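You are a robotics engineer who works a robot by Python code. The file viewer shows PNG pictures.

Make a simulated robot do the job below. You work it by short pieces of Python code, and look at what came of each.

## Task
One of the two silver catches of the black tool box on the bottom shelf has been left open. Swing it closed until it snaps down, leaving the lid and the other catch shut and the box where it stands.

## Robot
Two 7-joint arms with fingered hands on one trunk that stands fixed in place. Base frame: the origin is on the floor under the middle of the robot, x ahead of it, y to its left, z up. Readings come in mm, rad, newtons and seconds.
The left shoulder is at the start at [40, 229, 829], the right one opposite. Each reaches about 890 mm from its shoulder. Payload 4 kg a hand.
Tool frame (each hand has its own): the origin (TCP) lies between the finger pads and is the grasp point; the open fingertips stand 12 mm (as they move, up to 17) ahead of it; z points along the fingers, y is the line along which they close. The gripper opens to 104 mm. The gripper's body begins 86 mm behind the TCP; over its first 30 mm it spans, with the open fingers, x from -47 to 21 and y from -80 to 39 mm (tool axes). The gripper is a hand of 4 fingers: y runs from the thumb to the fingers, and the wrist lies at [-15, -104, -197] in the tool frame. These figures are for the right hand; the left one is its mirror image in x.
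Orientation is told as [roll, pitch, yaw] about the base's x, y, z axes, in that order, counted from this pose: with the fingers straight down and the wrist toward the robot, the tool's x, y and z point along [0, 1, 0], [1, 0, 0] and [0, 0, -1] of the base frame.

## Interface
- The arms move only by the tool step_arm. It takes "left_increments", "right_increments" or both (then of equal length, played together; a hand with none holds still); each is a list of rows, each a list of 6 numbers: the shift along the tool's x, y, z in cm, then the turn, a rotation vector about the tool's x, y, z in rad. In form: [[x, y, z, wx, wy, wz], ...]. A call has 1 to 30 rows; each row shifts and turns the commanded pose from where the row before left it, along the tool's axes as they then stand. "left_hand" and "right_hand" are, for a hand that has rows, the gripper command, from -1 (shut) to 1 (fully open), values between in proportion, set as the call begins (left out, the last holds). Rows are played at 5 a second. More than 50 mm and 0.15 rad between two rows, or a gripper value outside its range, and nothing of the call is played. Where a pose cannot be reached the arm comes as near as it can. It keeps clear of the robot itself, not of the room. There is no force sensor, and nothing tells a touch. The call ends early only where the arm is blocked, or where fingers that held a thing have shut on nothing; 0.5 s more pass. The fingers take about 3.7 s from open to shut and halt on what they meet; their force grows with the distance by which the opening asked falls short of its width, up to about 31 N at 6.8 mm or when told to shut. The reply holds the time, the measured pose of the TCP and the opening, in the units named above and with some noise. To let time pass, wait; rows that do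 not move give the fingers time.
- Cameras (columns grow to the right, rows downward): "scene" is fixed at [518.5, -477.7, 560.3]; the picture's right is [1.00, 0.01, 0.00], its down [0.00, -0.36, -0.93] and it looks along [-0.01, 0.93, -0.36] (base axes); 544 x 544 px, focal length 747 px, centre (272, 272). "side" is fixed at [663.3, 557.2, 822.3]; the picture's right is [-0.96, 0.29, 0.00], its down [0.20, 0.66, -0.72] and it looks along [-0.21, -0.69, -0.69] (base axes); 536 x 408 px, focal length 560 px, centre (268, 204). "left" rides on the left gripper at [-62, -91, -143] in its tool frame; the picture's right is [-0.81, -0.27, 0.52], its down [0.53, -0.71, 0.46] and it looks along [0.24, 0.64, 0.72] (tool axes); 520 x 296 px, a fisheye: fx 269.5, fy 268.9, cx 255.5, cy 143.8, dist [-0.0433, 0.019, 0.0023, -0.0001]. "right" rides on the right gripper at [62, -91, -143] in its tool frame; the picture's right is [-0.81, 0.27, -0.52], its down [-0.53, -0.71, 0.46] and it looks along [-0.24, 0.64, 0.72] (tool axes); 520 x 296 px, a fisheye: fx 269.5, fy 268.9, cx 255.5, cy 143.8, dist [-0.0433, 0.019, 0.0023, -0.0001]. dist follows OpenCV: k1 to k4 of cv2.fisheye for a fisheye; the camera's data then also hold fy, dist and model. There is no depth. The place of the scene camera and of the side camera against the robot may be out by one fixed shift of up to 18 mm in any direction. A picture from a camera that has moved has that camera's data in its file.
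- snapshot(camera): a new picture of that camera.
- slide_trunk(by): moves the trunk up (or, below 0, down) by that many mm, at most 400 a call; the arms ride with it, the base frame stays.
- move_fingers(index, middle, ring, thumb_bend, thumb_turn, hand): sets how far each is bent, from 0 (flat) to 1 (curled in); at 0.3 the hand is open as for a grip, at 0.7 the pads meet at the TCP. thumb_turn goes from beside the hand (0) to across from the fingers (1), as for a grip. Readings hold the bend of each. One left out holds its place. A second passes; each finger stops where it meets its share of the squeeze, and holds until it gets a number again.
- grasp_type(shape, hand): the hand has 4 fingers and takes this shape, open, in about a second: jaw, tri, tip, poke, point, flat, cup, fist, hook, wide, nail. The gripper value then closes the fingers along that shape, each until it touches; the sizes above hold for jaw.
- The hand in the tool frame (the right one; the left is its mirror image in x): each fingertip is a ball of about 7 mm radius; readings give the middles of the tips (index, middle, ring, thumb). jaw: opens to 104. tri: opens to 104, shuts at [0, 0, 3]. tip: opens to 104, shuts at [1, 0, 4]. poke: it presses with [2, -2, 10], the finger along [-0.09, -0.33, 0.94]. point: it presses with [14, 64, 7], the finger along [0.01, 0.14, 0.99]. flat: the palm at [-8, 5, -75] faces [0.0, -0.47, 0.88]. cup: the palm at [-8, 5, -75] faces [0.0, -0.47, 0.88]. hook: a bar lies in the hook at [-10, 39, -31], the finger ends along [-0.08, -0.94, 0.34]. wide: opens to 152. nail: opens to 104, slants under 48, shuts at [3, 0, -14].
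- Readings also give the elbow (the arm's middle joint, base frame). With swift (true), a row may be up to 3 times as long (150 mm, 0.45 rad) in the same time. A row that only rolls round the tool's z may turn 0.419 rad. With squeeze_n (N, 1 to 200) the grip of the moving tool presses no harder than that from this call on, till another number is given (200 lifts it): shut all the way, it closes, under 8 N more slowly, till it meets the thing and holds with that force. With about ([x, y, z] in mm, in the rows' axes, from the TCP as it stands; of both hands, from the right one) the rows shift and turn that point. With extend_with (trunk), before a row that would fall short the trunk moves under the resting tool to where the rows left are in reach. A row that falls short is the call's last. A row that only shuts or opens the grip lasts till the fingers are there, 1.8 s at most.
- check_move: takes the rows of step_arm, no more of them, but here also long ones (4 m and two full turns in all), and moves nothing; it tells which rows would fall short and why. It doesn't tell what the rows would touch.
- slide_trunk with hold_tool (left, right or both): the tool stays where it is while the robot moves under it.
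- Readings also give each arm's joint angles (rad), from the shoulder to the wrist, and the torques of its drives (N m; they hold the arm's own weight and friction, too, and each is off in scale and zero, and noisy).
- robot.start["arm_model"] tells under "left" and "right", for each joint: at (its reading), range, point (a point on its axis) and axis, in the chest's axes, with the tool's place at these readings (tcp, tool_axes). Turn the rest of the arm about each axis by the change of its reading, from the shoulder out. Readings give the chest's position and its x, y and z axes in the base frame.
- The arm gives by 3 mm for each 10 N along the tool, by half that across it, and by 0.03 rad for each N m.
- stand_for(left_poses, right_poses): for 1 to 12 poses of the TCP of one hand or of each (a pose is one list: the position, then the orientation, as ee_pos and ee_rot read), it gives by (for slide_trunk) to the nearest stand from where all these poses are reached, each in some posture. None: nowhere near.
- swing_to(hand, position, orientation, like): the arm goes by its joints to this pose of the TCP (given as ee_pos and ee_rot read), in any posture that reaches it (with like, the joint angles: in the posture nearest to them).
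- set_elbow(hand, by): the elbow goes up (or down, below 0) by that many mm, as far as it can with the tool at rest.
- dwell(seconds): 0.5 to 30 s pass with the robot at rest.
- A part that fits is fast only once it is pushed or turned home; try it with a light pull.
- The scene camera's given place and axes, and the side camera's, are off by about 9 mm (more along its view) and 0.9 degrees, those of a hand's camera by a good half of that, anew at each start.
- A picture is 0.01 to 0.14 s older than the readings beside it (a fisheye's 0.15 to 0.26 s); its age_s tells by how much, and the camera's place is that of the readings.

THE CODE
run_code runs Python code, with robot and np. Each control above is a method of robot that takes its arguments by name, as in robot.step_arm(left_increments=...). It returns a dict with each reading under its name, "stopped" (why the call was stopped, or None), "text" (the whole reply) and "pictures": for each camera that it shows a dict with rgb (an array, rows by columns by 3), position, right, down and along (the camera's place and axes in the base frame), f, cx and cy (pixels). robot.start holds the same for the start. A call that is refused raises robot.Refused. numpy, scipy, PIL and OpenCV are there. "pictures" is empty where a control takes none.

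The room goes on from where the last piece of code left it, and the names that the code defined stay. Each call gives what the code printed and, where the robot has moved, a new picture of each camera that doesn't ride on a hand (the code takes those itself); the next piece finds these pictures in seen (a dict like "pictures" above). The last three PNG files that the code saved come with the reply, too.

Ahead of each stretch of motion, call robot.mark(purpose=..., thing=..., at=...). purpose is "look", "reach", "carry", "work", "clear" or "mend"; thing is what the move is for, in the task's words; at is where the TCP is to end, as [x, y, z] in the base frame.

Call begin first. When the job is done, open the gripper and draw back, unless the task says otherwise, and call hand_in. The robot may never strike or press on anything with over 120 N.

Request:
begin()

```text
The code runs in /workdir/runs/start0.
time: 0.0
left_ee_pos: [532.8, 358.1, 400.0]
left_ee_rot: [-0.001, 0.003, -0.002]
left_finger_gap: 103.6
left_shape: jaw
left_bend: [0.3, 0.3, 0.3, 0.3, 0.97]
left_fingertips: [[-6.6, 58.1, 3.3], [10.8, 59.4, 4.0], [28.3, 59.8, -0.2], [-0.1, -58.9, 1.8]]
left_joint angles: [0.136, 0.504, -0.021, 1.775, 0.45, -1.222, 0.122]
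left_joint torques: [8.0, 10.41, 3.72, 4.83, -0.03, 1.04, -0.16]
left_elbow: [109.5, 395.0, 534.6]
right_ee_pos: [471.0, -82.2, 370.6]
right_ee_rot: [0.002, 0.003, 0.0]
right_finger_gap: 103.7
right_shape: jaw
right_bend: [0.3, 0.3, 0.3, 0.3, 0.97]
right_fingertips: [[6.3, 57.9, 1.5], [-11.2, 58.5, 4.5], [-28.2, 58.6, -0.2], [-0.3, -59.8, 2.3]]
right_joint angles: [0.286, 0.367, -0.803, 1.92, -0.03, -1.403, 0.869]
right_joint torques: [10.15, 0.14, 4.62, 5.59, -0.55, 0.46, -0.15]
right_elbow: [157.0, -329.2, 519.4]
trunk travel left (down, up): [-35.0, 472.0]
chest position: [10.1, -0.7, 827.4]
chest axes: [[0.9999, -0.0004, -0.0133], [0.0004, 1.0, 0.0], [0.0133, 0.0, 0.9999]]
at 0 s; pictures: scene, side
```

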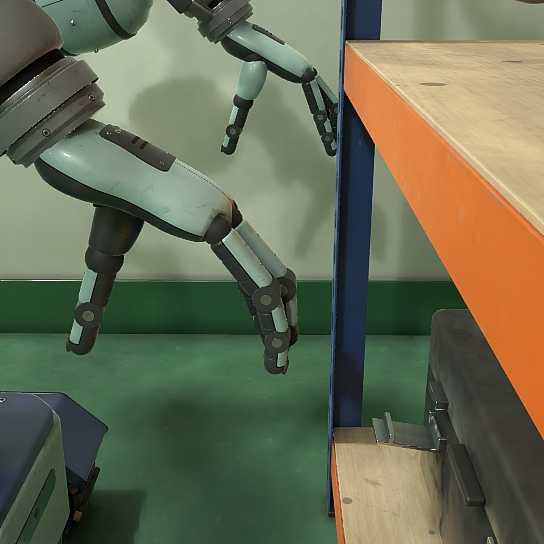

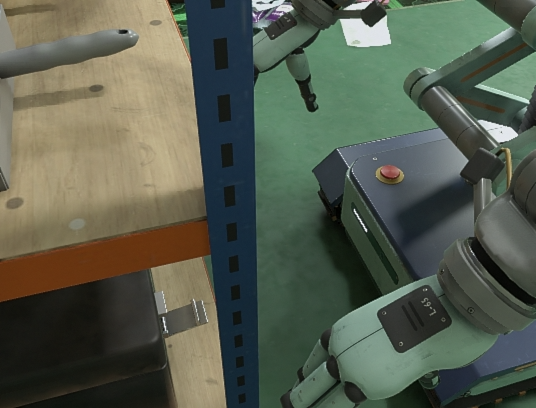

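```python
from PIL import Image
import cv2
print(robot.start.keys())
P={}
for c in ['scene','side','left','right']:
    r=robot.snapshot(camera=c)
    p=r['pictures'][c]; P[c]=p
    print(c,{k:v for k,v in p.items() if k!='rgb'})
def save(p,name,box=None,s=2):
    im=Image.fromarray(np.asarray(p['rgb']).astype('uint8'))
    if box: im=im.crop(box)
    im=im.resize((int(im.width*s),int(im.height*s)),Image.LANCZOS); im.save(name)
save(P['left'],'l.png');save(P['right'],'r.png')
print(robot.start['arm_model'])
```

```text
dict_keys(['stopped', 'text', 'time', 'left_ee_pos', 'left_ee_rot', 'left_finger_gap', 'left_shape', 'left_bend', 'left_fingertips', 'left_joint angles', 'left_joint torques', 'left_elbow', 'right_ee_pos', 'right_ee_rot', 'right_finger_gap', 'right_shape', 'right_bend', 'right_fingertips', 'right_joint angles', 'right_joint torques', 'right_elbow', 'trunk travel left (down, up)', 'chest position', 'chest axes', 'pictures', 'arm_model'])
scene {'position': array([ 518.5, -477.7,  560.3]), 'right': array([0.9999, 0.0129, 0.    ]), 'down': array([ 0.0047, -0.363 , -0.9318]), 'along': array([-0.012 ,  0.9317, -0.363 ]), 'f': 747.3, 'cx': 272.0, 'cy': 272.0, 'age_s': 0.114}
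side {'position': array([663.3, 557.2, 822.3]), 'right': array([-0.9584,  0.2853,  0.    ]), 'down': array([ 0.197 ,  0.6619, -0.7233]), 'along': array([-0.2063, -0.6932, -0.6906]), 'f': 560.5, 'cx': 268.0, 'cy': 204.0, 'age_s': 0.073}
left {'position': array([440. , 296.3, 544.1]), 'right': array([-0.2768, -0.8095, -0.5178]), 'down': array([-0.7136,  0.5341, -0.4535]), 'along': array([ 0.6436,  0.244 , -0.7254]), 'f': 269.5, 'cx': 255.5, 'cy': 143.8, 'fy': 268.9, 'dist': array([-0.0433,  0.019 ,  0.0023, -0.0001]), 'model': 'fisheye', 'age_s': 0.168}
right {'position': array([379.7, -20.6, 515.4]), 'right': array([ 0.2754, -0.81  ,  0.5178]), 'down': array([-0.7148, -0.5327, -0.4532]), 'along': array([ 0.6428, -0.2454, -0.7256]), 'f': 269.5, 'cx': 255.5, 'cy': 143.8, 'fy': 268.9, 'dist': array([-0.0433,  0.019 ,  0.0023, -0.0001]), 'model': 'fisheye', 'age_s': 0.222}
{'left': {'at': [0.13614, 0.50388, -0.02007, 1.77465, 0.44995, -1.22121, 0.12165], 'range': [[-1.15192, 2.96706], [-0.40143, 2.56563], [-2.56563, 2.56563], [0.03491, 2.51327], [-2.86234, 2.86234], [-2.00713, 2.00713], [-3.00197, 3.00197]], 'point': [[29.0, 157.9, 0.7], [29.0, 228.9, 0.7], [42.4, 278.8, -88.8], [104.0, 394.7, -293.4], [209.2, 397.4, -286.8], [411.5, 372.7, -220.0], [445.7, 372.7, -263.0]], 'axis': [[0.0, -1.0, 0.0], [0.9889, 0.0, 0.1489], [-0.1304, -0.4829, 0.8659], [0.052, -0.8755, -0.4804], [-0.9432, 0.115, -0.3117], [-0.0959, -0.9925, -0.076], [-0.622, 0.0002, 0.783]], 'slides': [False, False, False, False, False, False, False], 'tcp': [521.0, 357.7, -414.5], 'tool_axes': [[0.0009, 1.0, 0.0005], [0.9997, -0.0009, 0.0255], [0.0255, 0.0005, -0.9997]]}, 'right': {'at': [0.28588, 0.36652, -0.80198, 1.91916, -0.0295, -1.40359, 0.869], 'range': [[-1.15192, 2.96706], [-0.40143, 2.56563], [-2.56563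, 2.56563], [0.03491, 2.51327], [-2.86234, 2.86234], [-2.00713, 2.00713], [-3.00197, 3.00197]], 'point': [[29.0, -157.9, 0.7], [29.0, -228.9, 0.7], [57.4, -266.0, -91.5], [146.3, -332.0, -307.9], [222.6, -259.2, -307.0], [351.7, -97.7, -249.9], [385.9, -97.7, -293.0]], 'axis': [[0.0, -1.0, 0.0], [-0.9556, 0.0, -0.2947], [0.2752, -0.3584, -0.8921], [0.6134, -0.6491, 0.4499], [0.6019, 0.753, 0.2659], [0.5981, -0.6456, 0.4748], [0.622, 0.0002, -0.783]], 'slides': [False, False, False, False, False, False, False], 'tcp': [461.1, -82.6, -444.5], 'tool_axes': [[-0.0001, 1.0, 0.0003], [0.9997, 0.0001, 0.0255], [0.0255, 0.0003, -0.9997]]}}
at 0 s; pictures: l.png, r.png
```

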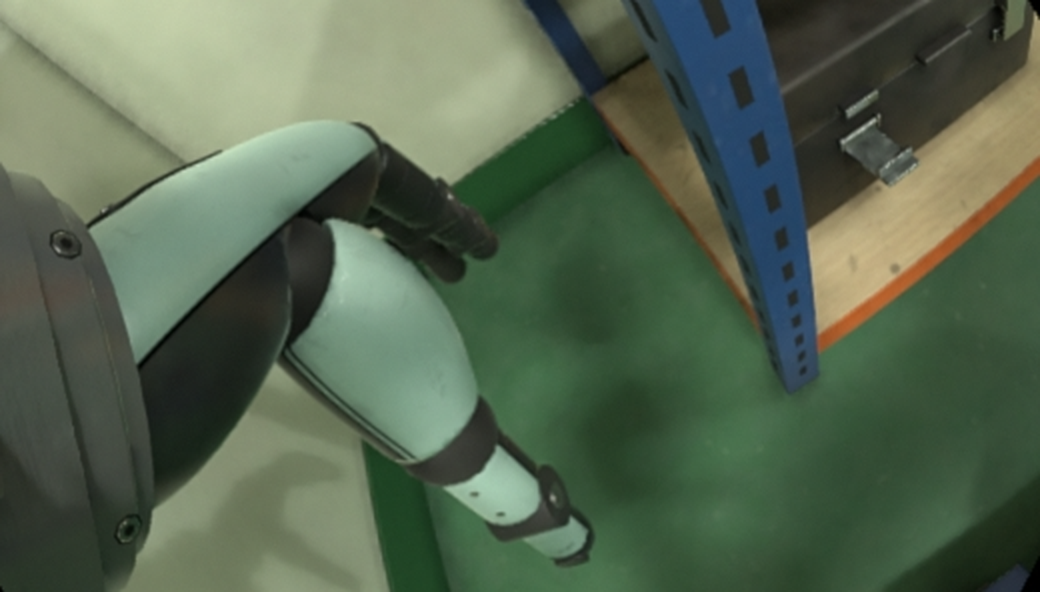

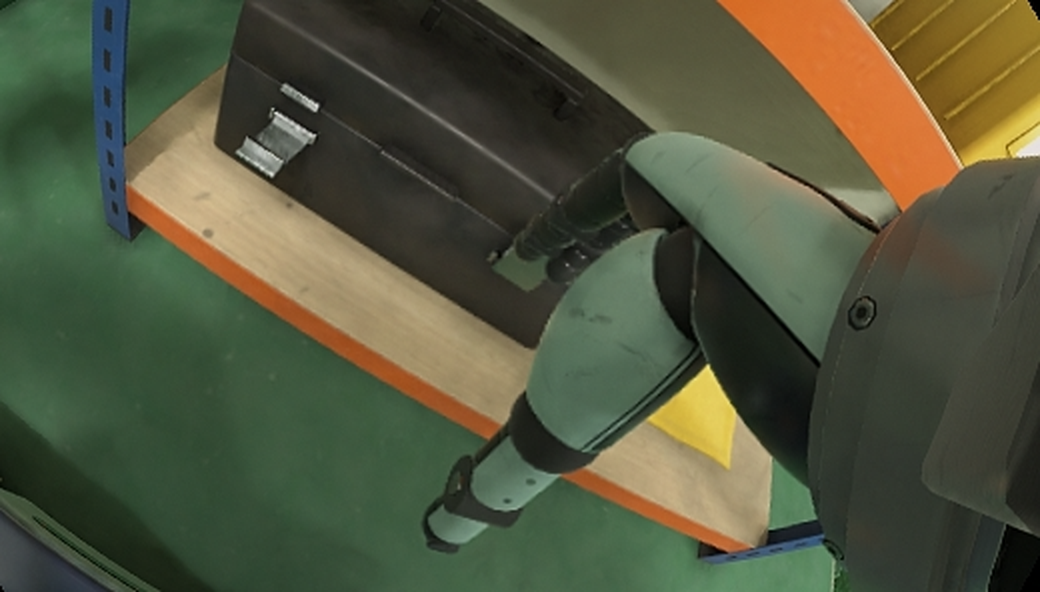

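```python
def crop(p,box,s):
    im=Image.fromarray(np.asarray(p['rgb']).astype('uint8')).crop(box)
    return im.resize((int(im.width*s),int(im.height*s)),Image.BICUBIC)
crop(P['scene'],(360,360,510,544),6).save('a.png')
crop(P['side'],(130,270,230,360),10).save('b.png')
a=crop(P['left'],(400,30,480,110),9); b=crop(P['right'],(100,25,180,105),9)
im=Image.new('RGB',(1440,720)); im.paste(a,(0,0)); im.paste(b,(720,0)); im.save('c.png')
```

```text
at 0 s; pictures: a.png, b.png, c.png
```

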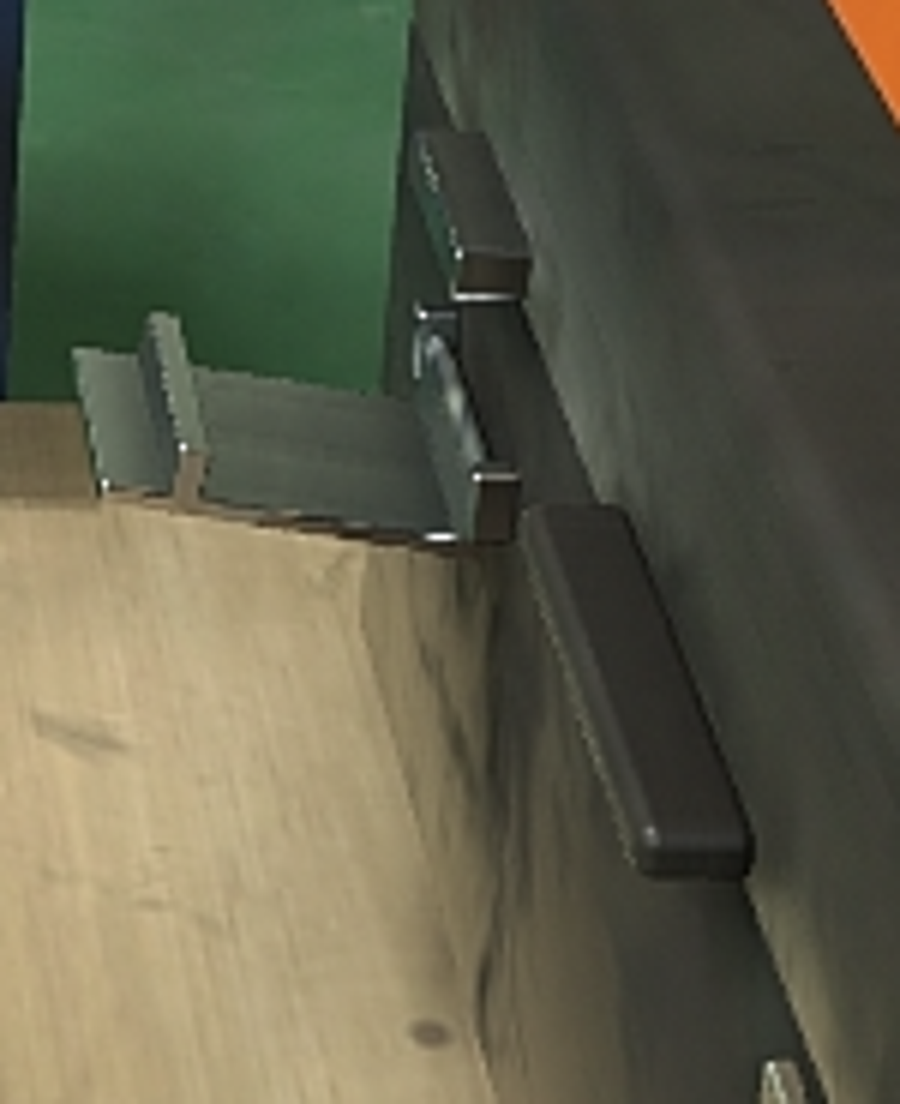

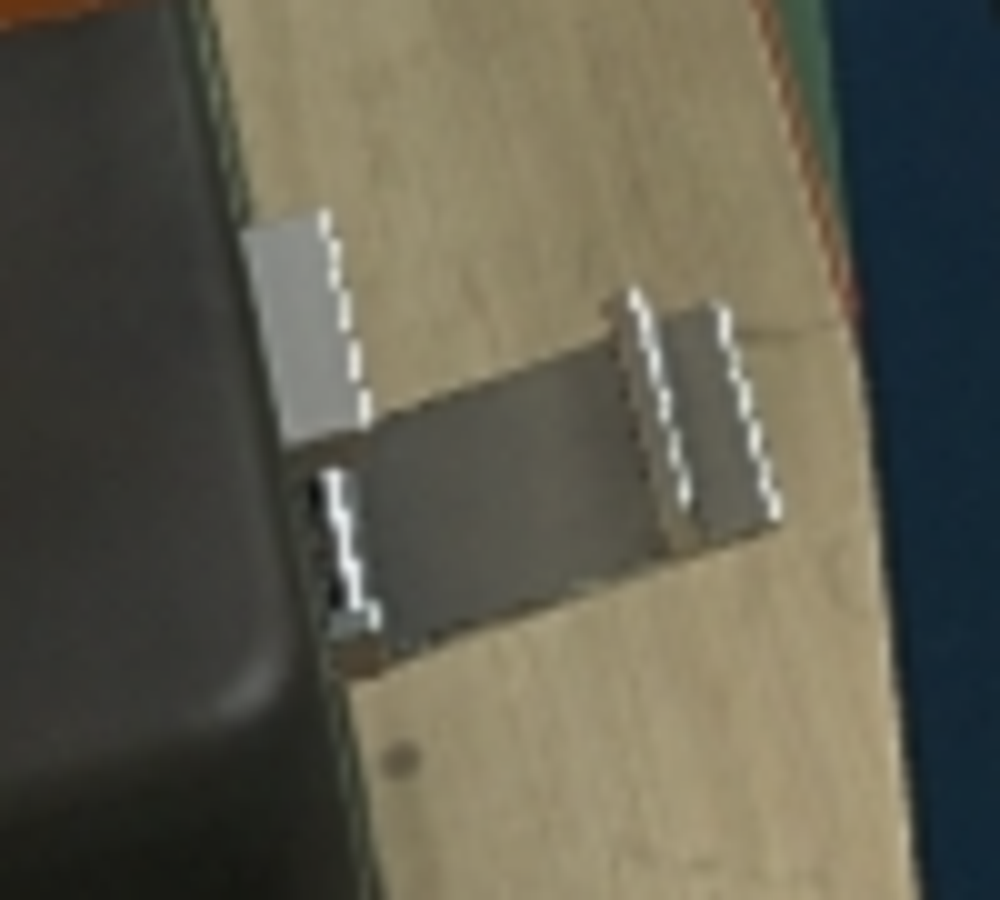

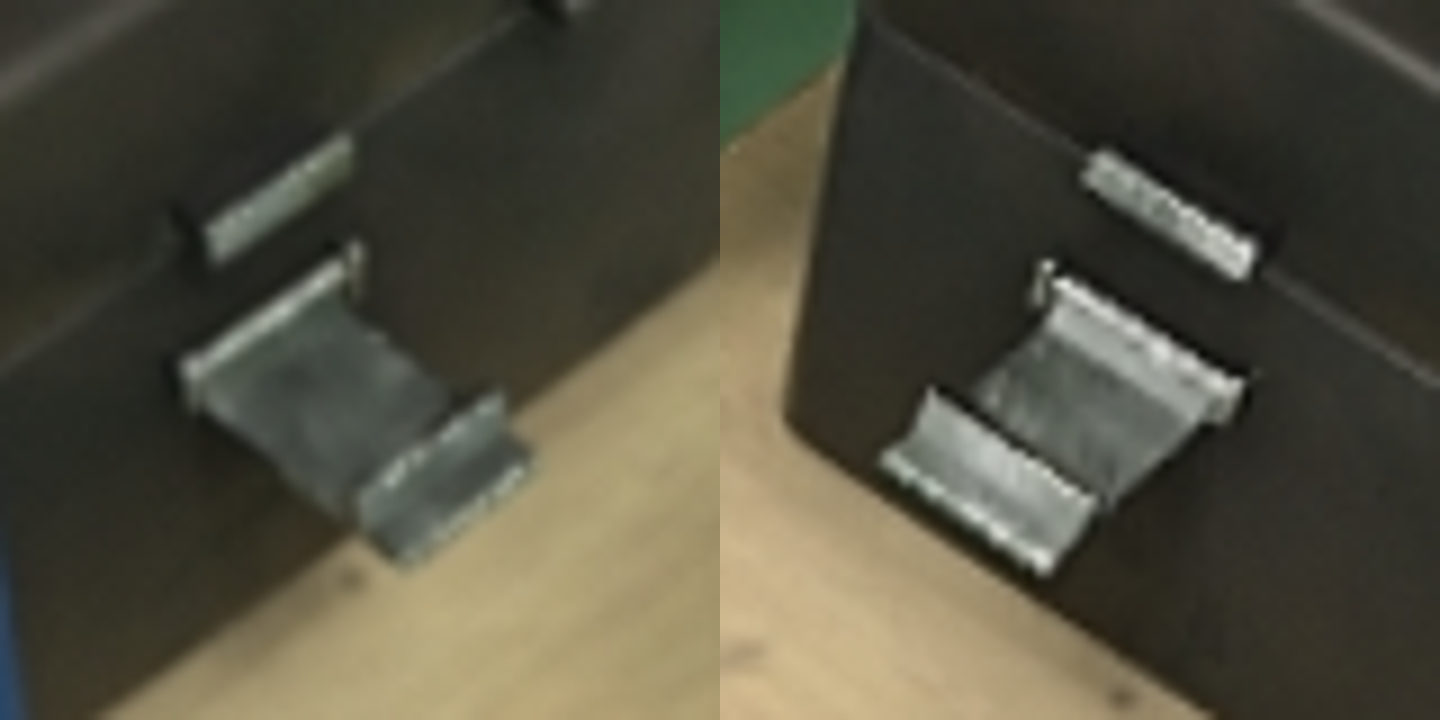

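```python
def ray(p,u,v):
    if p.get('model')=='fisheye':
        K=np.array([[p['f'],0,p['cx']],[0,p['fy'],p['cy']],[0,0,1]])
        q=cv2.fisheye.undistortPoints(np.array([[[u,v]]],float),K,np.array(p['dist'],float))[0,0]
    else: q=np.array([(u-p['cx'])/p['f'],(v-p['cy'])/p['f']])
    d=q[0]*np.array(p['right'])+q[1]*np.array(p['down'])+np.array(p['along'])
    return np.array(p['position'],float),d/np.linalg.norm(d)
def proj(p,X):
    X=np.atleast_2d(X)-p['position']; c=np.stack([X@p['right'],X@p['down'],X@p['along']],1)
    if p.get('model')=='fisheye':
        r=np.hypot(c[:,0],c[:,1]); th=np.arctan2(r,c[:,2]); k=p['dist']
        td=th*(1+k[0]*th**2+k[1]*th**4+k[2]*th**6+k[3]*th**8)
        return np.stack([p['cx']+p['f']*td*c[:,0]/r,p['cy']+p['fy']*td*c[:,1]/r],1)
    return np.stack([p['cx']+p['f']*c[:,0]/c[:,2],p['cy']+p['f']*c[:,1]/c[:,2]],1)
def tri(obs):
    A=np.zeros((3,3));b=np.zeros(3);R=[]
    for p,u,v in obs:
        o,d=ray(p,u,v);M=np.eye(3)-np.outer(d,d);A+=M;b+=M@o;R.append((o,M))
    X=np.linalg.solve(A,b)
    return X,[np.round(M@(X-o),1) for o,M in R]
cr={'scene':(360,360,6),'side':(130,270,10),'left':(400,30,9),'right':(100-80,25,9)}
pts={'tipL':dict(scene=(75,352),side=(778,520),left=(405,568),right=(882,460)),
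'tipR':dict(scene=(103,487),side=(718,303),left=(535,460),right=(1047,572)),
'hookL':dict(scene=(152,315),side=(688,510),left=(360,495),right=(932,390)),
'hookR':dict(scene=(183,447),side=(632,290),left=(503,392),right=(1097,500)),
'keepL':dict(scene=(417,133),side=(368,425),left=(205,228),right=(1100,152)),
'keepR':dict(scene=(459,255),side=(325,210),left=(350,135),right=(1258,248)),
'cheekL':dict(scene=(418,312),side=(375,615),left=(185,362),right=(1045,264)),
'cheekR':dict(scene=(476,474),left=(357,245),right=(1243,382))}
OB={}
for n,d in pts.items():
    OB[n]={c:(cr[c][0]+u/cr[c][2]-.5,cr[c][1]+v/cr[c][2]-.5) for c,(u,v) in d.items()}
    X,res=tri([(P[c],*uv) for c,uv in OB[n].items()])
    X2,_=tri([(P[c],*uv) for c,uv in OB[n].items() if c in('left','right')])
    print(n,X.round(1),X2.round(1),res)
```

```text
tipL [615.6 112.  195.8] [616.9 110.4 208.6] [array([13.5,  2.4,  6.8]), array([-1.8, -6.5,  4.7]), array([-6.1,  5.8, -6.5]), array([-5.6, -1.7, -5. ])]
tipR [615.9  75.7 196.1] [618.   75.  207.8] [array([13.9,  2.4,  6.8]), array([-2. , -5.9,  4.6]), array([-6.7,  4.9, -6.9]), array([-5.2, -1.5, -4.5])]
hookL [627.3 112.  203.2] [628.8 110.3 215.9] [array([13.9,  2.5,  7.6]), array([-1.7, -6.7,  4.8]), array([-6.4,  5.7, -6.9]), array([-5.8, -1.4, -5.5])]
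hookR [626.9  75.2 203.9] [627.8  74.4 216.9] [array([13.8,  2.5,  7.3]), array([-2.4, -6.4,  5. ]), array([-5.7,  5.6, -7.1]), array([-5.8, -1.7, -5.3])]
keepL [664.8 111.5 236. ] [666.7 109.7 246.8] [array([13.8,  1.9,  8.8]), array([-2.5, -6.2,  4.6]), array([-6.9,  4.9, -8.4]), array([-4.4, -0.6, -4.9])]
keepR [664.1  76.5 236.8] [664.4  75.6 249.2] [array([13.7,  2.2,  9.1]), array([-3.2, -6.1,  4.8]), array([-5.8,  5.3, -8.5]), array([-4.7, -1.5, -5.5])]
cheekL [668.8 116.4 202.2] [669.9 114.7 214.4] [array([14.2,  2.1,  8.7]), array([-2.6, -6.2,  4.3]), array([-7.3,  5.5, -8.2]), array([-4.3, -1.4, -4.7])]
cheekR [664.9  67.7 208.7] [668.9  70.6 216.3] [array([11.8,  3.9, 10.3]), array([-7.9, -0.2, -5.4]), array([-3.9, -3.7, -4.9])]
at 0 s; pictures: none, as the robot has not moved
```

```python
from scipy.spatial.transform import Rotation as Rot
from PIL import ImageDraw
R0=np.array([[0,1,0],[1,0,0],[0,0,-1.]]).T
def Rof(rpy): return Rot.from_euler('xyz',rpy).as_matrix()@R0
def rpyof(R): return Rot.from_matrix(R@R0.T).as_euler('xyz')
def tips(r,h): return np.array(r[h+'_ee_pos'])+np.array(r[h+'_fingertips'])@Rof(r[h+'_ee_rot']).T
S=robot.start
def over(p,box,s,X,rad=7):
    im=crop(p,box,s);d=ImageDraw.Draw(im)
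    X=np.atleast_2d(X)
    for x,uv in zip(X,proj(p,X)):
        u=(uv[0]+.5-box[0])*s;v=(uv[1]+.5-box[1])*s; rr=rad*p['f']/np.linalg.norm(x-p['position'])*s
        d.ellipse((u-rr,v-rr,u+rr,v+rr),outline='red'); d.point((u,v),fill='yellow')
    return im
T=np.vstack([tips(S,'left'),tips(S,'right')]);print(T.round(1))
def row(ims):
    im=Image.new('RGB',(sum(i.width for i in ims),max(i.height for i in ims)));x=0
    for i in ims: im.paste(i,(x,0));x+=i.width
    return im
def col(ims):
    im=Image.new('RGB',(max(i.width for i in ims),sum(i.height for i in ims)));x=0
    for i in ims: im.paste(i,(0,x));x+=i.height
    return im
col([row([over(P['scene'],(50,300,130,380),8,T),over(P['scene'],(240,310,320,390),8,T)]),row([over(P['scene'],(200,100,280,180),8,T),over(P['scene'],(290,100,370,180),8,T)])]).save('a.png')
row([over(P['side'],(270,50,350,130),8,T),over(P['side'],(260,328,340,408),8,T)]).save('b.png')
row([over(P['left'],(180,80,330,296),5,T[:4]),over(P['right'],(180,80,330,296),5,T[4:])]).save('c.png')
```

```text
[[ 590.9  351.4  396.5]
 [ 592.2  368.8  395.8]
 [ 592.7  386.3  400. ]
 [ 473.9  358.1  398.4]
 [ 528.9  -75.9  368.9]
 [ 529.5  -93.4  365.9]
 [ 529.6 -110.4  370.6]
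 [ 411.2  -82.5  368.5]]
at 0 s; pictures: a.png, b.png, c.png
```

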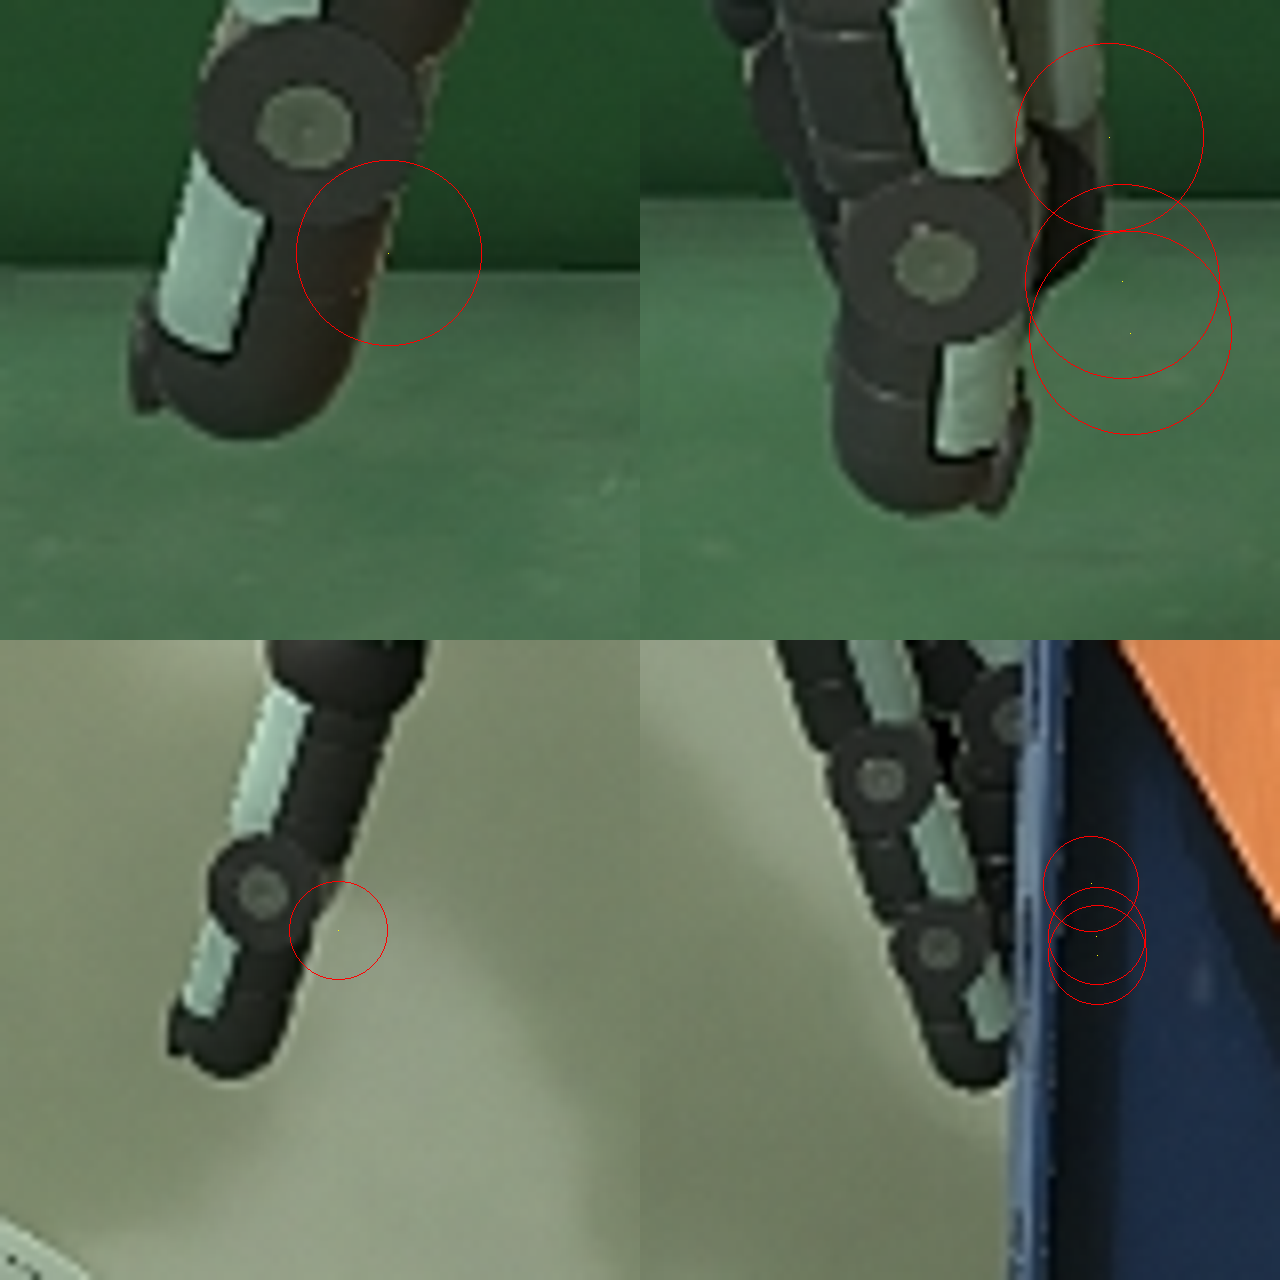

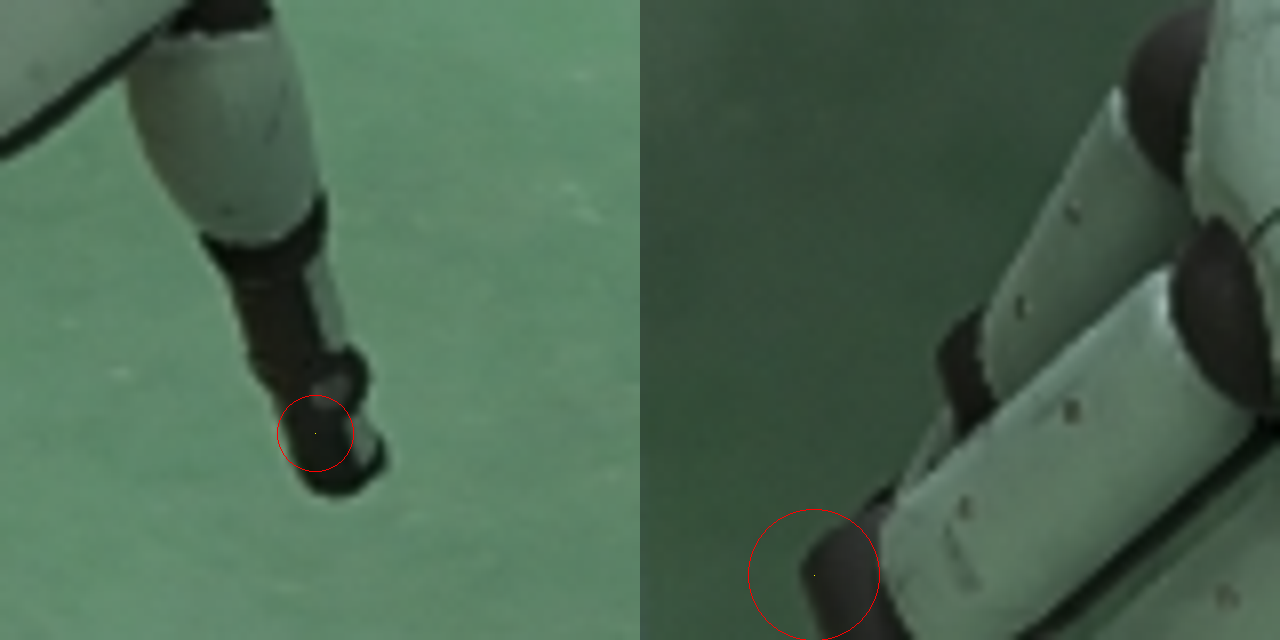

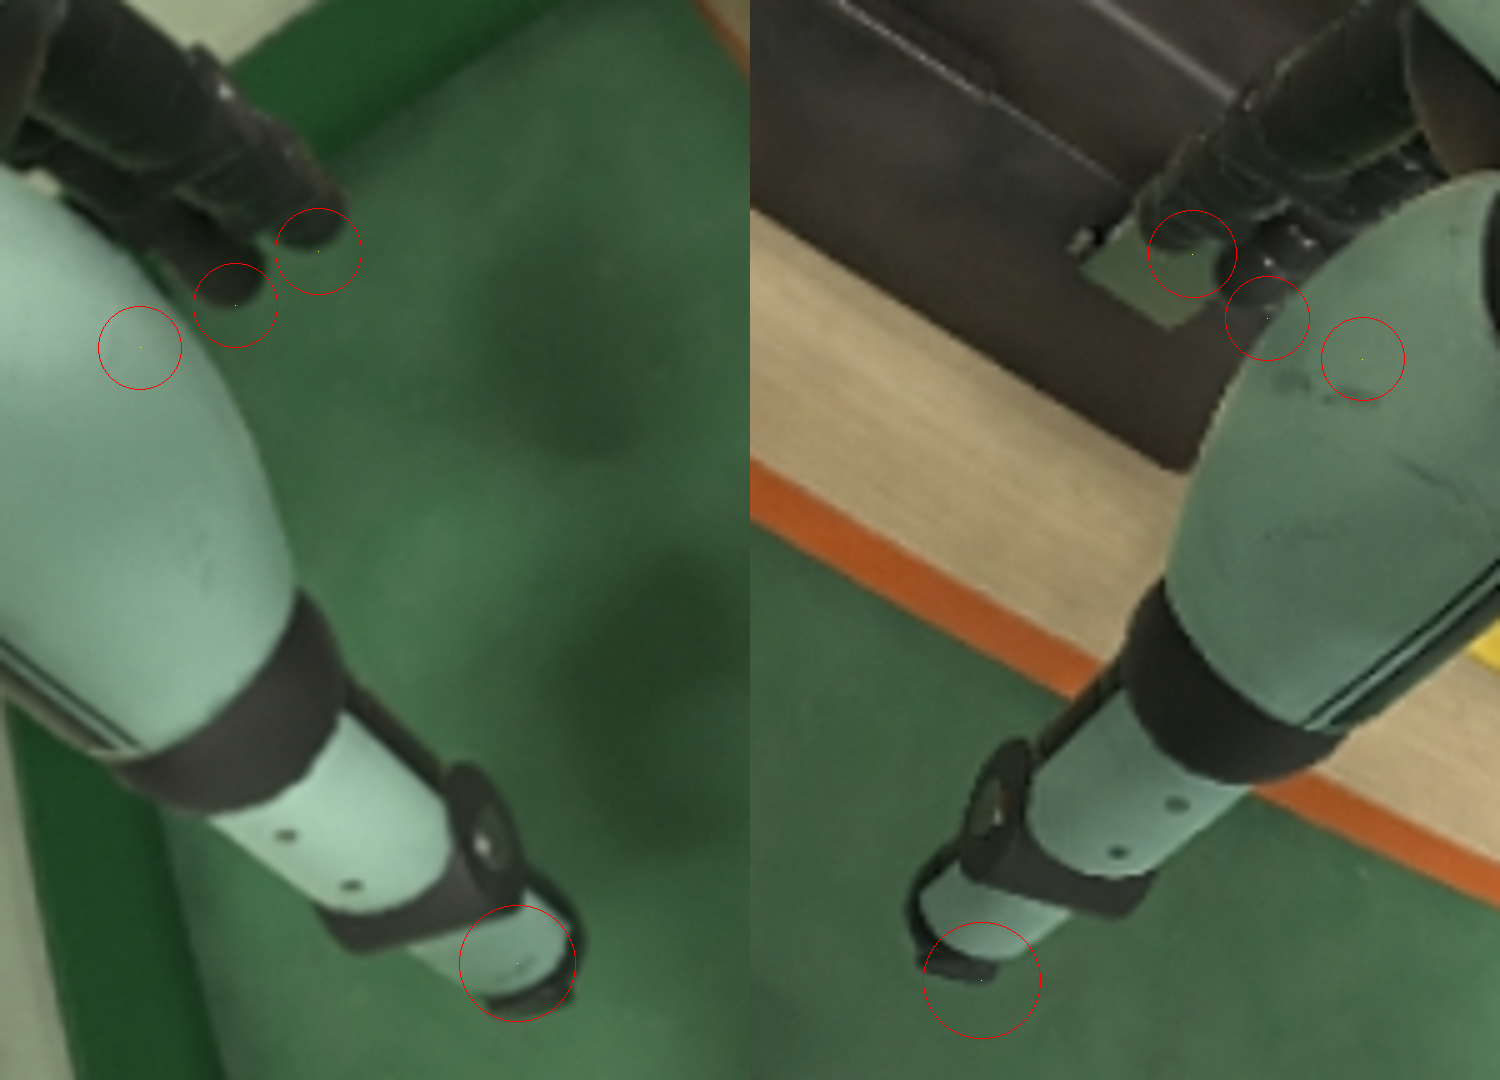

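```python
from scipy.optimize import least_squares
def px(o,s,u,v): return (o[0]+u/s-.5,o[1]+v/s-.5)
known=[('scene',P['scene'],T[7],px((50,300),8,250,335),1.5),('scene',P['scene'],T[6],px((240,310),8,285,422),1.5),('scene',P['scene'],T[4],px((240,310),8,373,205),2.5),
('scene',P['scene'],T[3],px((200,100),8,230,388),1),('scene',P['scene'],T[0],px((290,100),8,335,403),1),
('side',P['side'],T[7],px((270,50),8,338,455),1),
('left',P['left'],T[0],px((180,80),5,303,208),1.5),('left',P['left'],T[1],px((180,80),5,225,268),1.5),('left',P['left'],T[3],px((180,80),5,523,942),2),
('right',P['right'],T[4],px((180,80),5,433,210),1.5),('right',P['right'],T[5],px((180,80),5,507,270),1.5),('right',P['right'],T[7],px((180,80),5,218,908),2)]
OB['knot1']=dict(scene=(347,500.5),left=(894.5/2-.5,268/2-.5),right=(207.5/2-.5,233/2-.5))
cams=['scene','side','left','right']
def corr(p,c):
    q=dict(p);A=np.stack([p['right'],p['down'],p['along']],1)
    B=A@Rot.from_rotvec(c[3:]).as_matrix()
    q['position']=p['position']+A@c[:3];q['right'],q['down'],q['along']=B.T
    return q
free={n:[(c,P[c],uv,0.6) for c,uv in d.items()] for n,d in OB.items()}
def BA():
    names=list(free)
    x0=np.r_[np.zeros(27),np.concatenate([tri([(p,*uv) for c,p,uv,s in free[n]])[0] for n in names])]
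    def f(x):
        C={c:x[6*i:6*i+6] for i,c in enumerate(cams)};sh=x[24:27];r=[sh/9]
        for c in cams:
            p=P[c];A=np.stack([p['right'],p['down'],p['along']],1)
            if c in('scene','side'): r+= [(C[c][:3]-A.T@sh)/np.array([5,5,8]),C[c][3:]/0.01]
            else: r+=[C[c][:3]/3.5,C[c][3:]/0.007]
        for c,p,X,uv,s in known: r.append((proj(corr(p,C[c]),X)[0]-uv)/s)
        for i,n in enumerate(names):
            for c,p,uv,s in free[n]: r.append((proj(corr(p,C[c]),x[27+3*i:30+3*i])[0]-uv)/s)
        return np.concatenate(r)
    s=least_squares(f,x0,loss='soft_l1',x_scale='jac')
    sd=np.sqrt(np.diag(np.linalg.inv(s.jac.T@s.jac)))
    C={c:s.x[6*i:6*i+6] for i,c in enumerate(cams)}
    X={n:s.x[27+3*i:30+3*i] for i,n in enumerate(names)}
    for c in cams: print(c,C[c][:3].round(1),np.degrees(C[c][3:]).round(2))
    for i,n in enumerate(names): print(n,X[n].round(1),sd[27+3*i:30+3*i].round(1))
    print(s.cost,np.round(s.fun,1))
    return C,X
C,XX=BA()
```

```text
scene [ 11.2  -4.9 -15.6] [ 0.35  0.33 -0.08]
side [-8.2 -7.2  5.9] [-0.12  0.33  0.07]
left [1. 5. 6.] [-0.35  0.06  0.28]
right [ 1.4  7.4 -3.1] [-0.09 -0.    0.1 ]
tipL [619.2 111.8 194.7] [1.3 1.5 1.6]
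tipR [619.3  75.2 194.7] [1.3 1.5 1.6]
hookL [630.9 111.6 201.9] [1.3 1.5 1.5]
hookR [630.6  74.6 202.1] [1.3 1.5 1.5]
keepL [669.1 110.6 234.6] [1.4 1.6 1.5]
keepR [668.6  75.2 234.6] [1.4 1.5 1.5]
cheekL [672.9 115.4 200.5] [1.5 1.6 1.6]
cheekR [672.8  70.1 201. ] [1.5 1.6 1.7]
knot1 [600.1 115.6  98.9] [1.6 1.7 2.2]
16.115623492375242 [ 0.8 -0.8  0.6  0.8 -0.5 -0.8  0.6  0.6 -0.1  0.2  0.   0.7 -0.2  0.6
  0.1  0.3  1.4  1.7 -0.9  0.1  0.7  0.4  2.1 -0.9 -0.2 -0.   0.3  0.1
  0.2  0.4 -0.6 -4.5  0.9  0.2 -0.8 -0.2  0.6 -0.1  0.3  0.8  0.3 -0.1
 -0.1 -0.6 -0.1 -0.  -0.3  0.   0.3  0.3  0.6 -0.5  0.4  0.1 -0.1 -0.5
 -0.4  0.  -0.5  0.1  0.3  0.3  0.3  0.8 -0.2 -0.1 -1.   0.  -0.1 -0.3
 -0.3 -0.2 -0.  -0.4  0.4  0.1  0.1  0.2 -0.3 -0.6 -0.4 -0.6  0.3 -0.
 -0.  -0.3  0.1  0.7  0.4  0.  -0.4  0.2 -0.3  0.1 -0.2 -0.3  0.1  0.
  0.8  0.1 -0.2  0.1  0.3  0.7  0.8  0.8 -0.3  0.2 -0.2 -0.  -0.  -0.1
  0.5 -0.2 -0.  -0.3  0.1  0.4  0. ]
at 0 s; pictures: none, as the robot has not moved
```

```python
Q={c:corr(P[c],C[c]) for c in cams}
def onplane(p,uv,ax,val):
    o,d=ray(p,*uv);return (o+d*(val-o[ax])/d[ax]).round(1)
sc=lambda u,v:px((360,360),6,u,v)
for n,uv,y in [('tip top',(103,487),75),('tip bot',(101,500),75),('root top',(455,538),75),('root bot',(455,553),75),('hook top a',(183,447),75),('hook top b',(205,450),75),('cheek ft',(476,476),70),('cheek bb',(515,543),70),('cheek bt',(518,476),70),('keeper ft',(459,255),75),('keeper fb',(455,298),75),('keeper bt',(528,260),75)]:
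    print(n,onplane(Q['scene'],sc(*uv),1,y))
# shelves
print('low shelf edge',[onplane(Q['right'],(u/2,v/2),2,99) for u,v in [(128,186),(300,312),(490,420),(760,545)]])
print('box bottom',[onplane(Q['right'],(u/2,v/2),2,99) for u,v in [(216,146),(380,252),(530,348)]])
print('post',onplane(Q['scene'],(334,428),2,99),onplane(Q['scene'],(362,428),2,99),onplane(Q['left'],(818/2,335/2),2,99))
print('upper',[onplane(Q['scene'],uv,1,235) for uv in [(346,42),(345,88),(380,41)]])
print('upper',[onplane(Q['scene'],uv,0,586) for uv in [(346,42),(543,240),(345,88),(543,440)]])
print('box top',[onplane(Q['scene'],uv,0,682) for uv in [(433,314),(489,537)]])
row([crop(P['scene'],(410,370,460,460),12),crop(P['left'],(480,0,520,40),18)]).save('a.png')
```

```text
tip top [619.3  75.  194.9]
tip bot [619.1  75.  192.7]
root top [671.8  75.  186.5]
root bot [672.   75.  183.9]
hook top a [630.6  75.  201.9]
hook top b [633.9  75.  201.4]
cheek ft [672.7  70.  200.6]
cheek bb [679.4  70.  189.1]
cheek bt [678.9  70.  200.7]
keeper ft [668.5  75.  234.6]
keeper fb [668.5  75.  227.5]
keeper bt [678.5  75.  233.9]
low shelf edge [array([590.6, 209.1,  99. ]), array([585.8,   3.4,  99. ]), array([ 590.3, -192.9,   99. ]), array([ 599.4, -621.8,   99. ])]
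box bottom [array([684.4, 171.8,  99. ]), array([686.8, -29.1,  99. ]), array([ 685.5, -208.5,   99. ])]
post [596.4 244.3  99. ] [628.5 244.7  99. ] [590.9 210.6  99. ]
upper [array([593. , 235. , 522.2]), array([593.6, 235. , 480.4]), array([624.5, 235. , 523.3])]
upper [array([586. , 154.9, 527.6]), array([ 586. , -340.1,  520.7]), array([586. , 148.1, 491.2]), array([ 586. , -355.8,  481.6])]
box top [array([682. , 174.6, 273.4]), array([682. , -59.9, 205. ])]
at 0 s; pictures: a.png
```

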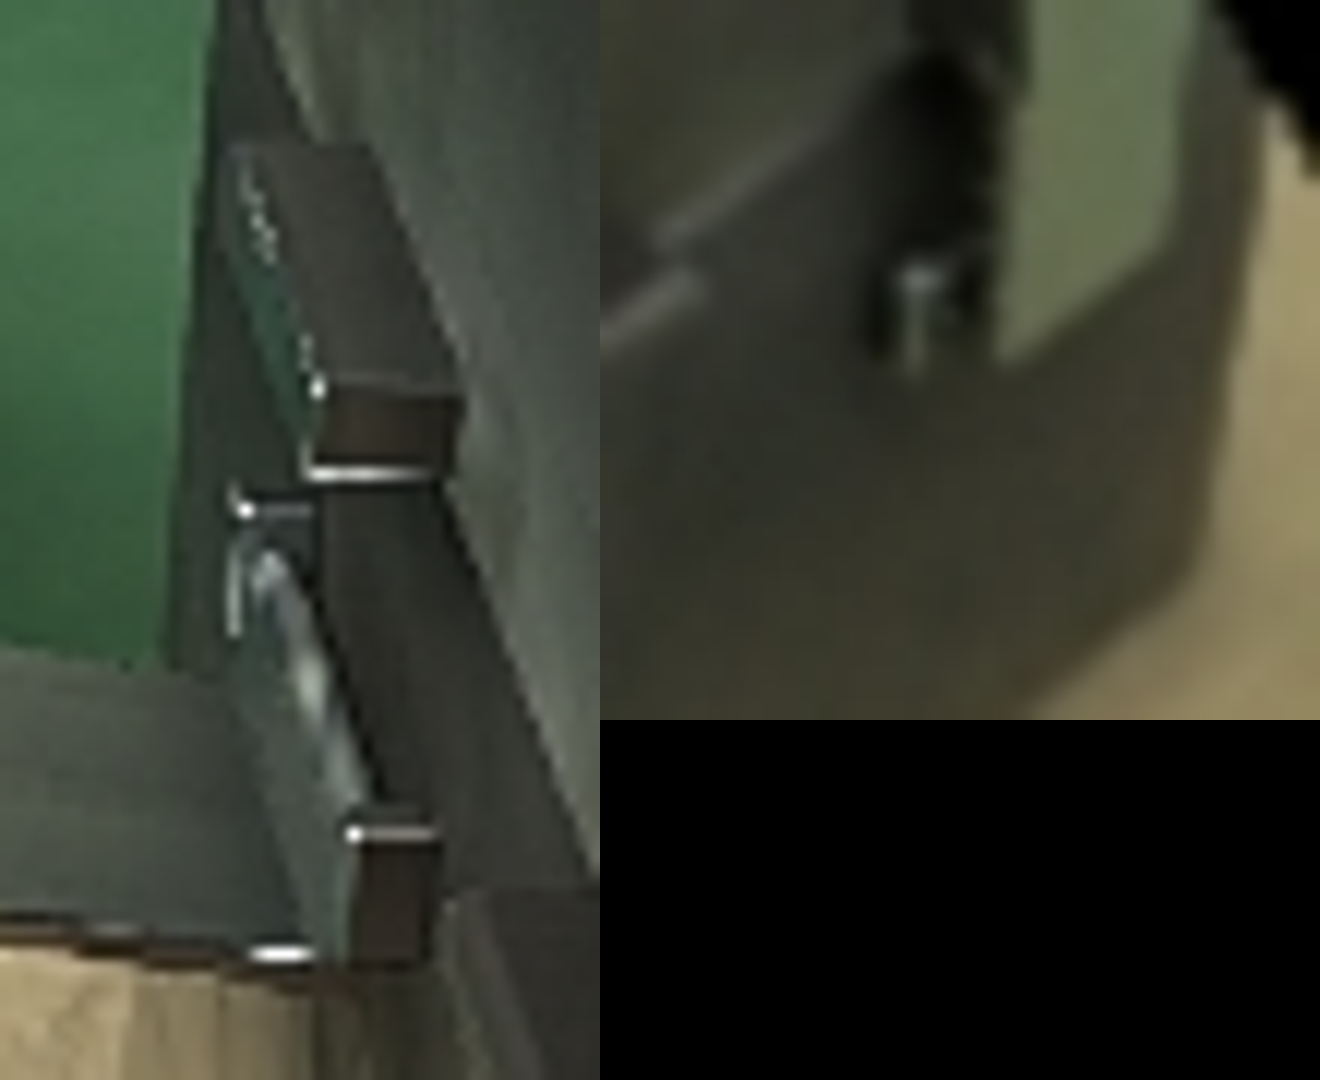

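```python
crop(P['side'],(290,100,536,408),4).save('a.png')
crop(P['scene'],(0,370,150,544),5).save('b.png')
# base is symmetric in y: far (+y) corners in scene, far (-y) corners in side
def mir(p):
    q=dict(p);M=np.array([1,-1,1.])
    for k in('position','right','down','along'): q[k]=p[k]*M
    return q
print(tri([(Q['scene'],108,428),(mir(Q['side']),313,171)]))
print(tri([(Q['scene'],62,393),(mir(Q['side']),335,149)]))
for z in (240,270,300): print('estop',onplane(Q['side'],(390,171),2,z), 'front top',onplane(Q['side'],(350,172),2,z),onplane(Q['side'],(405,285),2,z))
print('post foot',[onplane(Q['left'],(u/2,v/2),2,0) for u,v in [(789,394),(818,377)]],[onplane(Q['right'],(u/2,v/2),2,0) for u,v in [(107,225),(131,241),(143,229)]])
for pit in (0,-0.1,-0.2,-0.3,-0.4):
    R=Rof([0,pit,0]);t=np.array([-14,106,-19.])
    poses=[list(np.array(x)-R@t)+[0,pit,0] for x in ([595,93,178],[630,93,178],[640,93,225],[662,93,243])]
    print(pit,np.round(poses[1],1),robot.stand_for(left_poses=poses)['text'])
```

```text
(array([338.50615936, 234.51013677, 104.26880521]), [array([-1.7,  0.2,  1. ]), array([ 1.7, -0.2, -1. ])])
(array([288.87943388, 245.8318369 , 141.22645949]), [array([ 0.2,  0. , -0.1]), array([-0.2, -0. ,  0.1])])
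estop [280.7 -52.9 240. ] front top [343.1 -69.  240. ] [363.  162.2 240. ]
estop [300.6 -22.1 270. ] front top [359.9 -37.3 270. ] [378.7 181.9 270. ]
estop [320.5   8.7 300. ] front top [376.6  -5.7 300. ] [394.4 201.6 300. ]
post foot [array([589.2, 250. ,   0. ]), array([586.9, 215.2,   0. ])] [array([588.7, 248.8,   0. ]), array([591.1, 212.4,   0. ]), array([611. , 211.1,   0. ])]
0 [524. 107. 159.   0.   0.   0.] by: 0.0
-0.1 [ 5.264e+02  1.070e+02  1.485e+02  0.000e+00 -1.000e-01  0.000e+00] by: None
-0.2 [ 5.299e+02  1.070e+02  1.383e+02  0.000e+00 -2.000e-01  0.000e+00] by: None
-0.3 [ 5.343e+02  1.070e+02  1.285e+02  0.000e+00 -3.000e-01  0.000e+00] by: None
-0.4 [ 5.398e+02  1.070e+02  1.192e+02  0.000e+00 -4.000e-01  0.000e+00] by: None
at 0 s; pictures: scene, side, a.png, b.png
```

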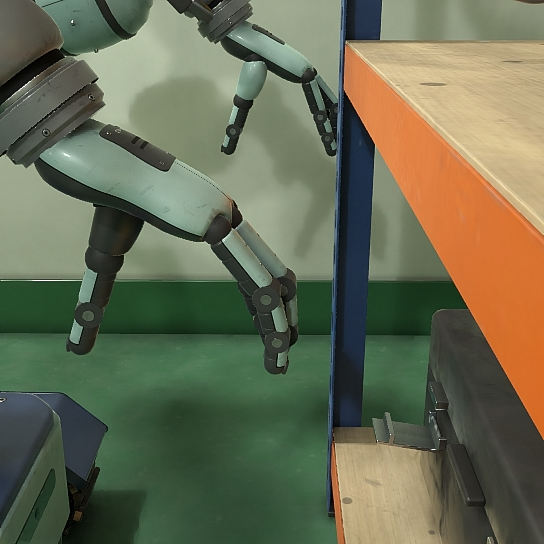

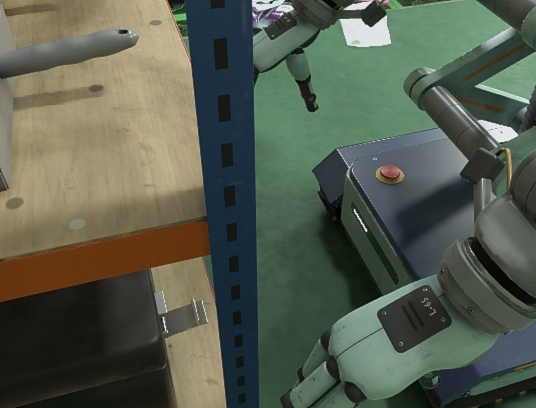

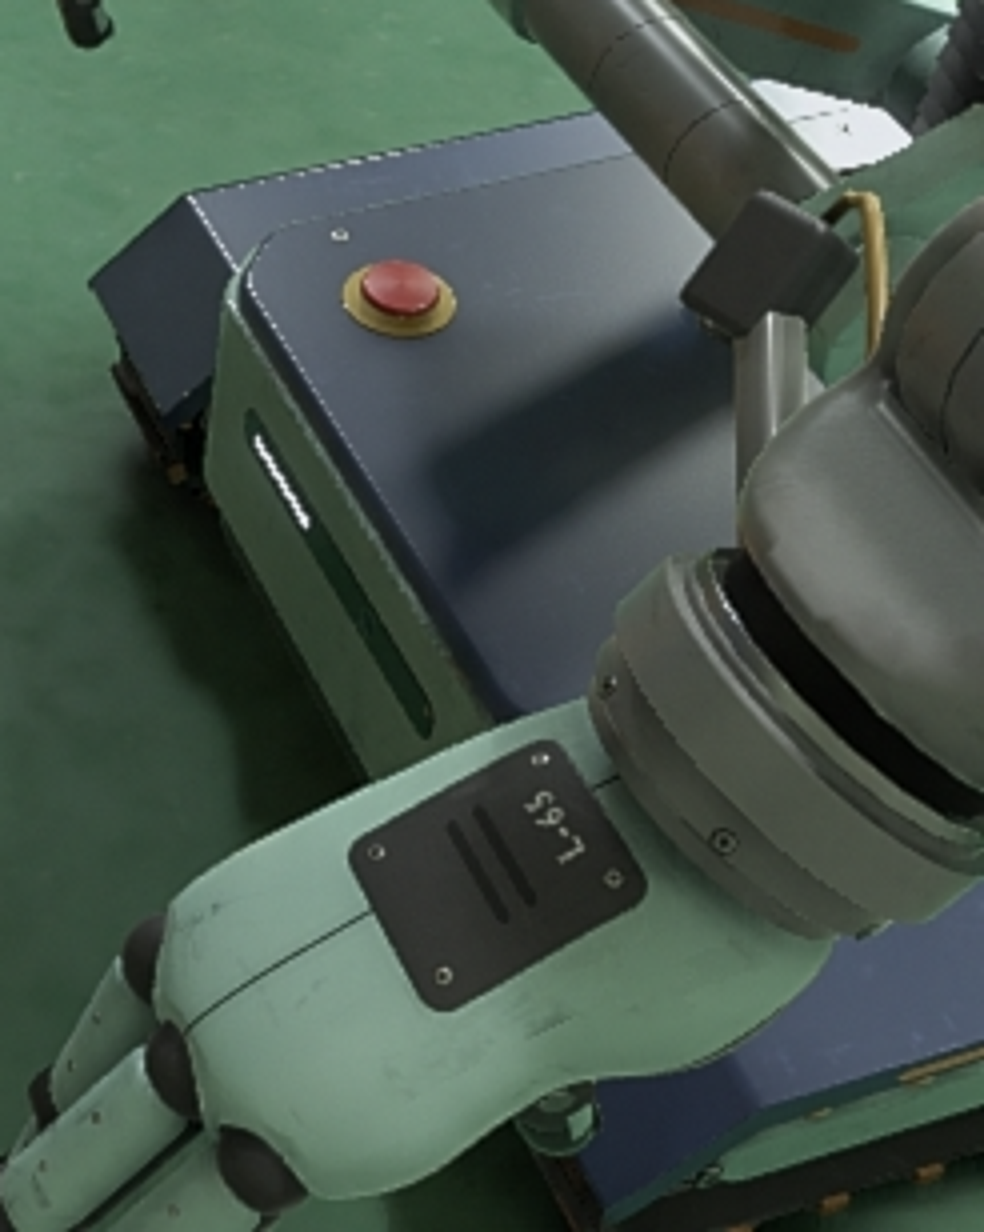

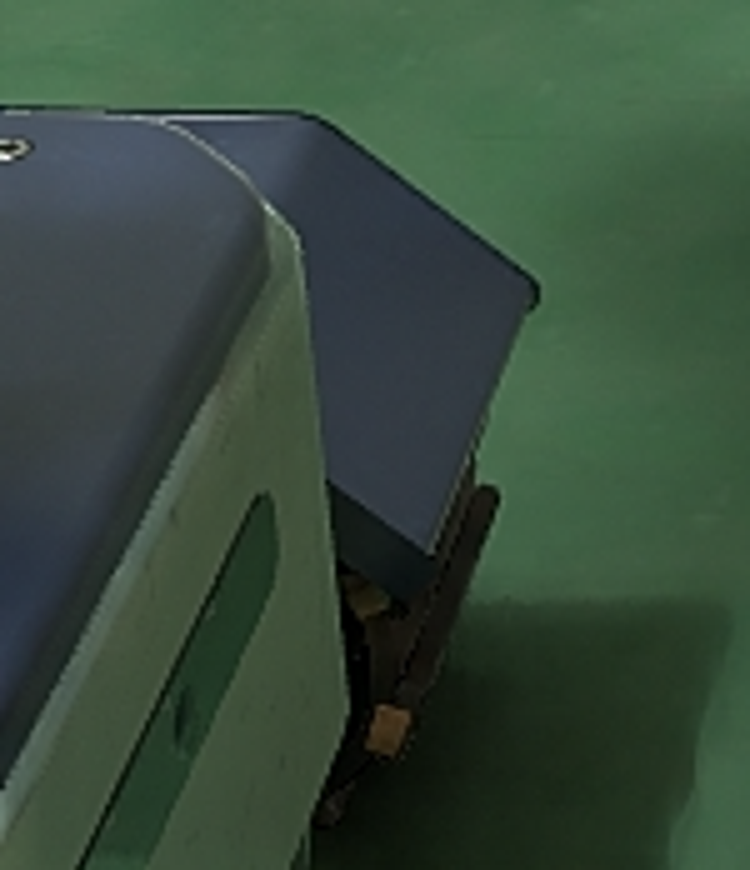

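```python
from scipy.spatial.transform import Slerp
def rows_from(p0,Ra,poses):
    out=[];p=np.array(p0,float);R=Ra
    for q,Rq in poses:
        out.append([float(v) for v in np.r_[R.T@(np.array(q)-p)/10,Rot.from_matrix(R.T@Rq).as_rotvec()]]);p=np.array(q,float);R=Rq
    return out
p0=np.array(S['left_ee_pos']);Ra=Rof(S['left_ee_rot'])
t=np.array([-14,106,-19.])
for pit,yaw in ((0,0),(0,-0.2),(-0.1,0),(-0.2,0),(0.1,0)):
    R=Rof([0,pit,yaw])
    ps=[([490,260,350],R),([490,150,250],R)]+[(np.array(x)-R@t,R) for x in ([595,93,178],[630,93,178],[640,93,225],[662,93,243])]
    print(pit,yaw,robot.check_move(left_increments=rows_from(p0,Ra,ps))['text'])
```

```text
0 0 every row is in reach
left fingertips at the last pose, as now bent (base frame): [[613.0, 101.0, 222.0], [614.0, 118.0, 221.0], [615.0, 135.0, 225.0], [496.0, 107.0, 222.0]]
0 -0.2 every row is in reach
left fingertips at the last pose, as now bent (base frame): [[616.0, 110.0, 222.0], [620.0, 127.0, 221.0], [624.0, 143.0, 225.0], [502.0, 139.0, 222.0]]
-0.1 0 every row is in reach
left fingertips at the last pose, as now bent (base frame): [[615.0, 101.0, 217.0], [616.0, 118.0, 216.0], [617.0, 135.0, 220.0], [499.0, 107.0, 206.0]]
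-0.2 0 every row is in reach
left fingertips at the last pose, as now bent (base frame): [[618.0, 101.0, 213.0], [619.0, 118.0, 212.0], [619.0, 135.0, 216.0], [503.0, 107.0, 190.0]]
0.1 0 every row is in reach
left fingertips at the last pose, as now bent (base frame): [[611.0, 101.0, 227.0], [612.0, 118.0, 225.0], [613.0, 135.0, 229.0], [495.0, 107.0, 239.0]]
at 0 s; pictures: scene, side
```

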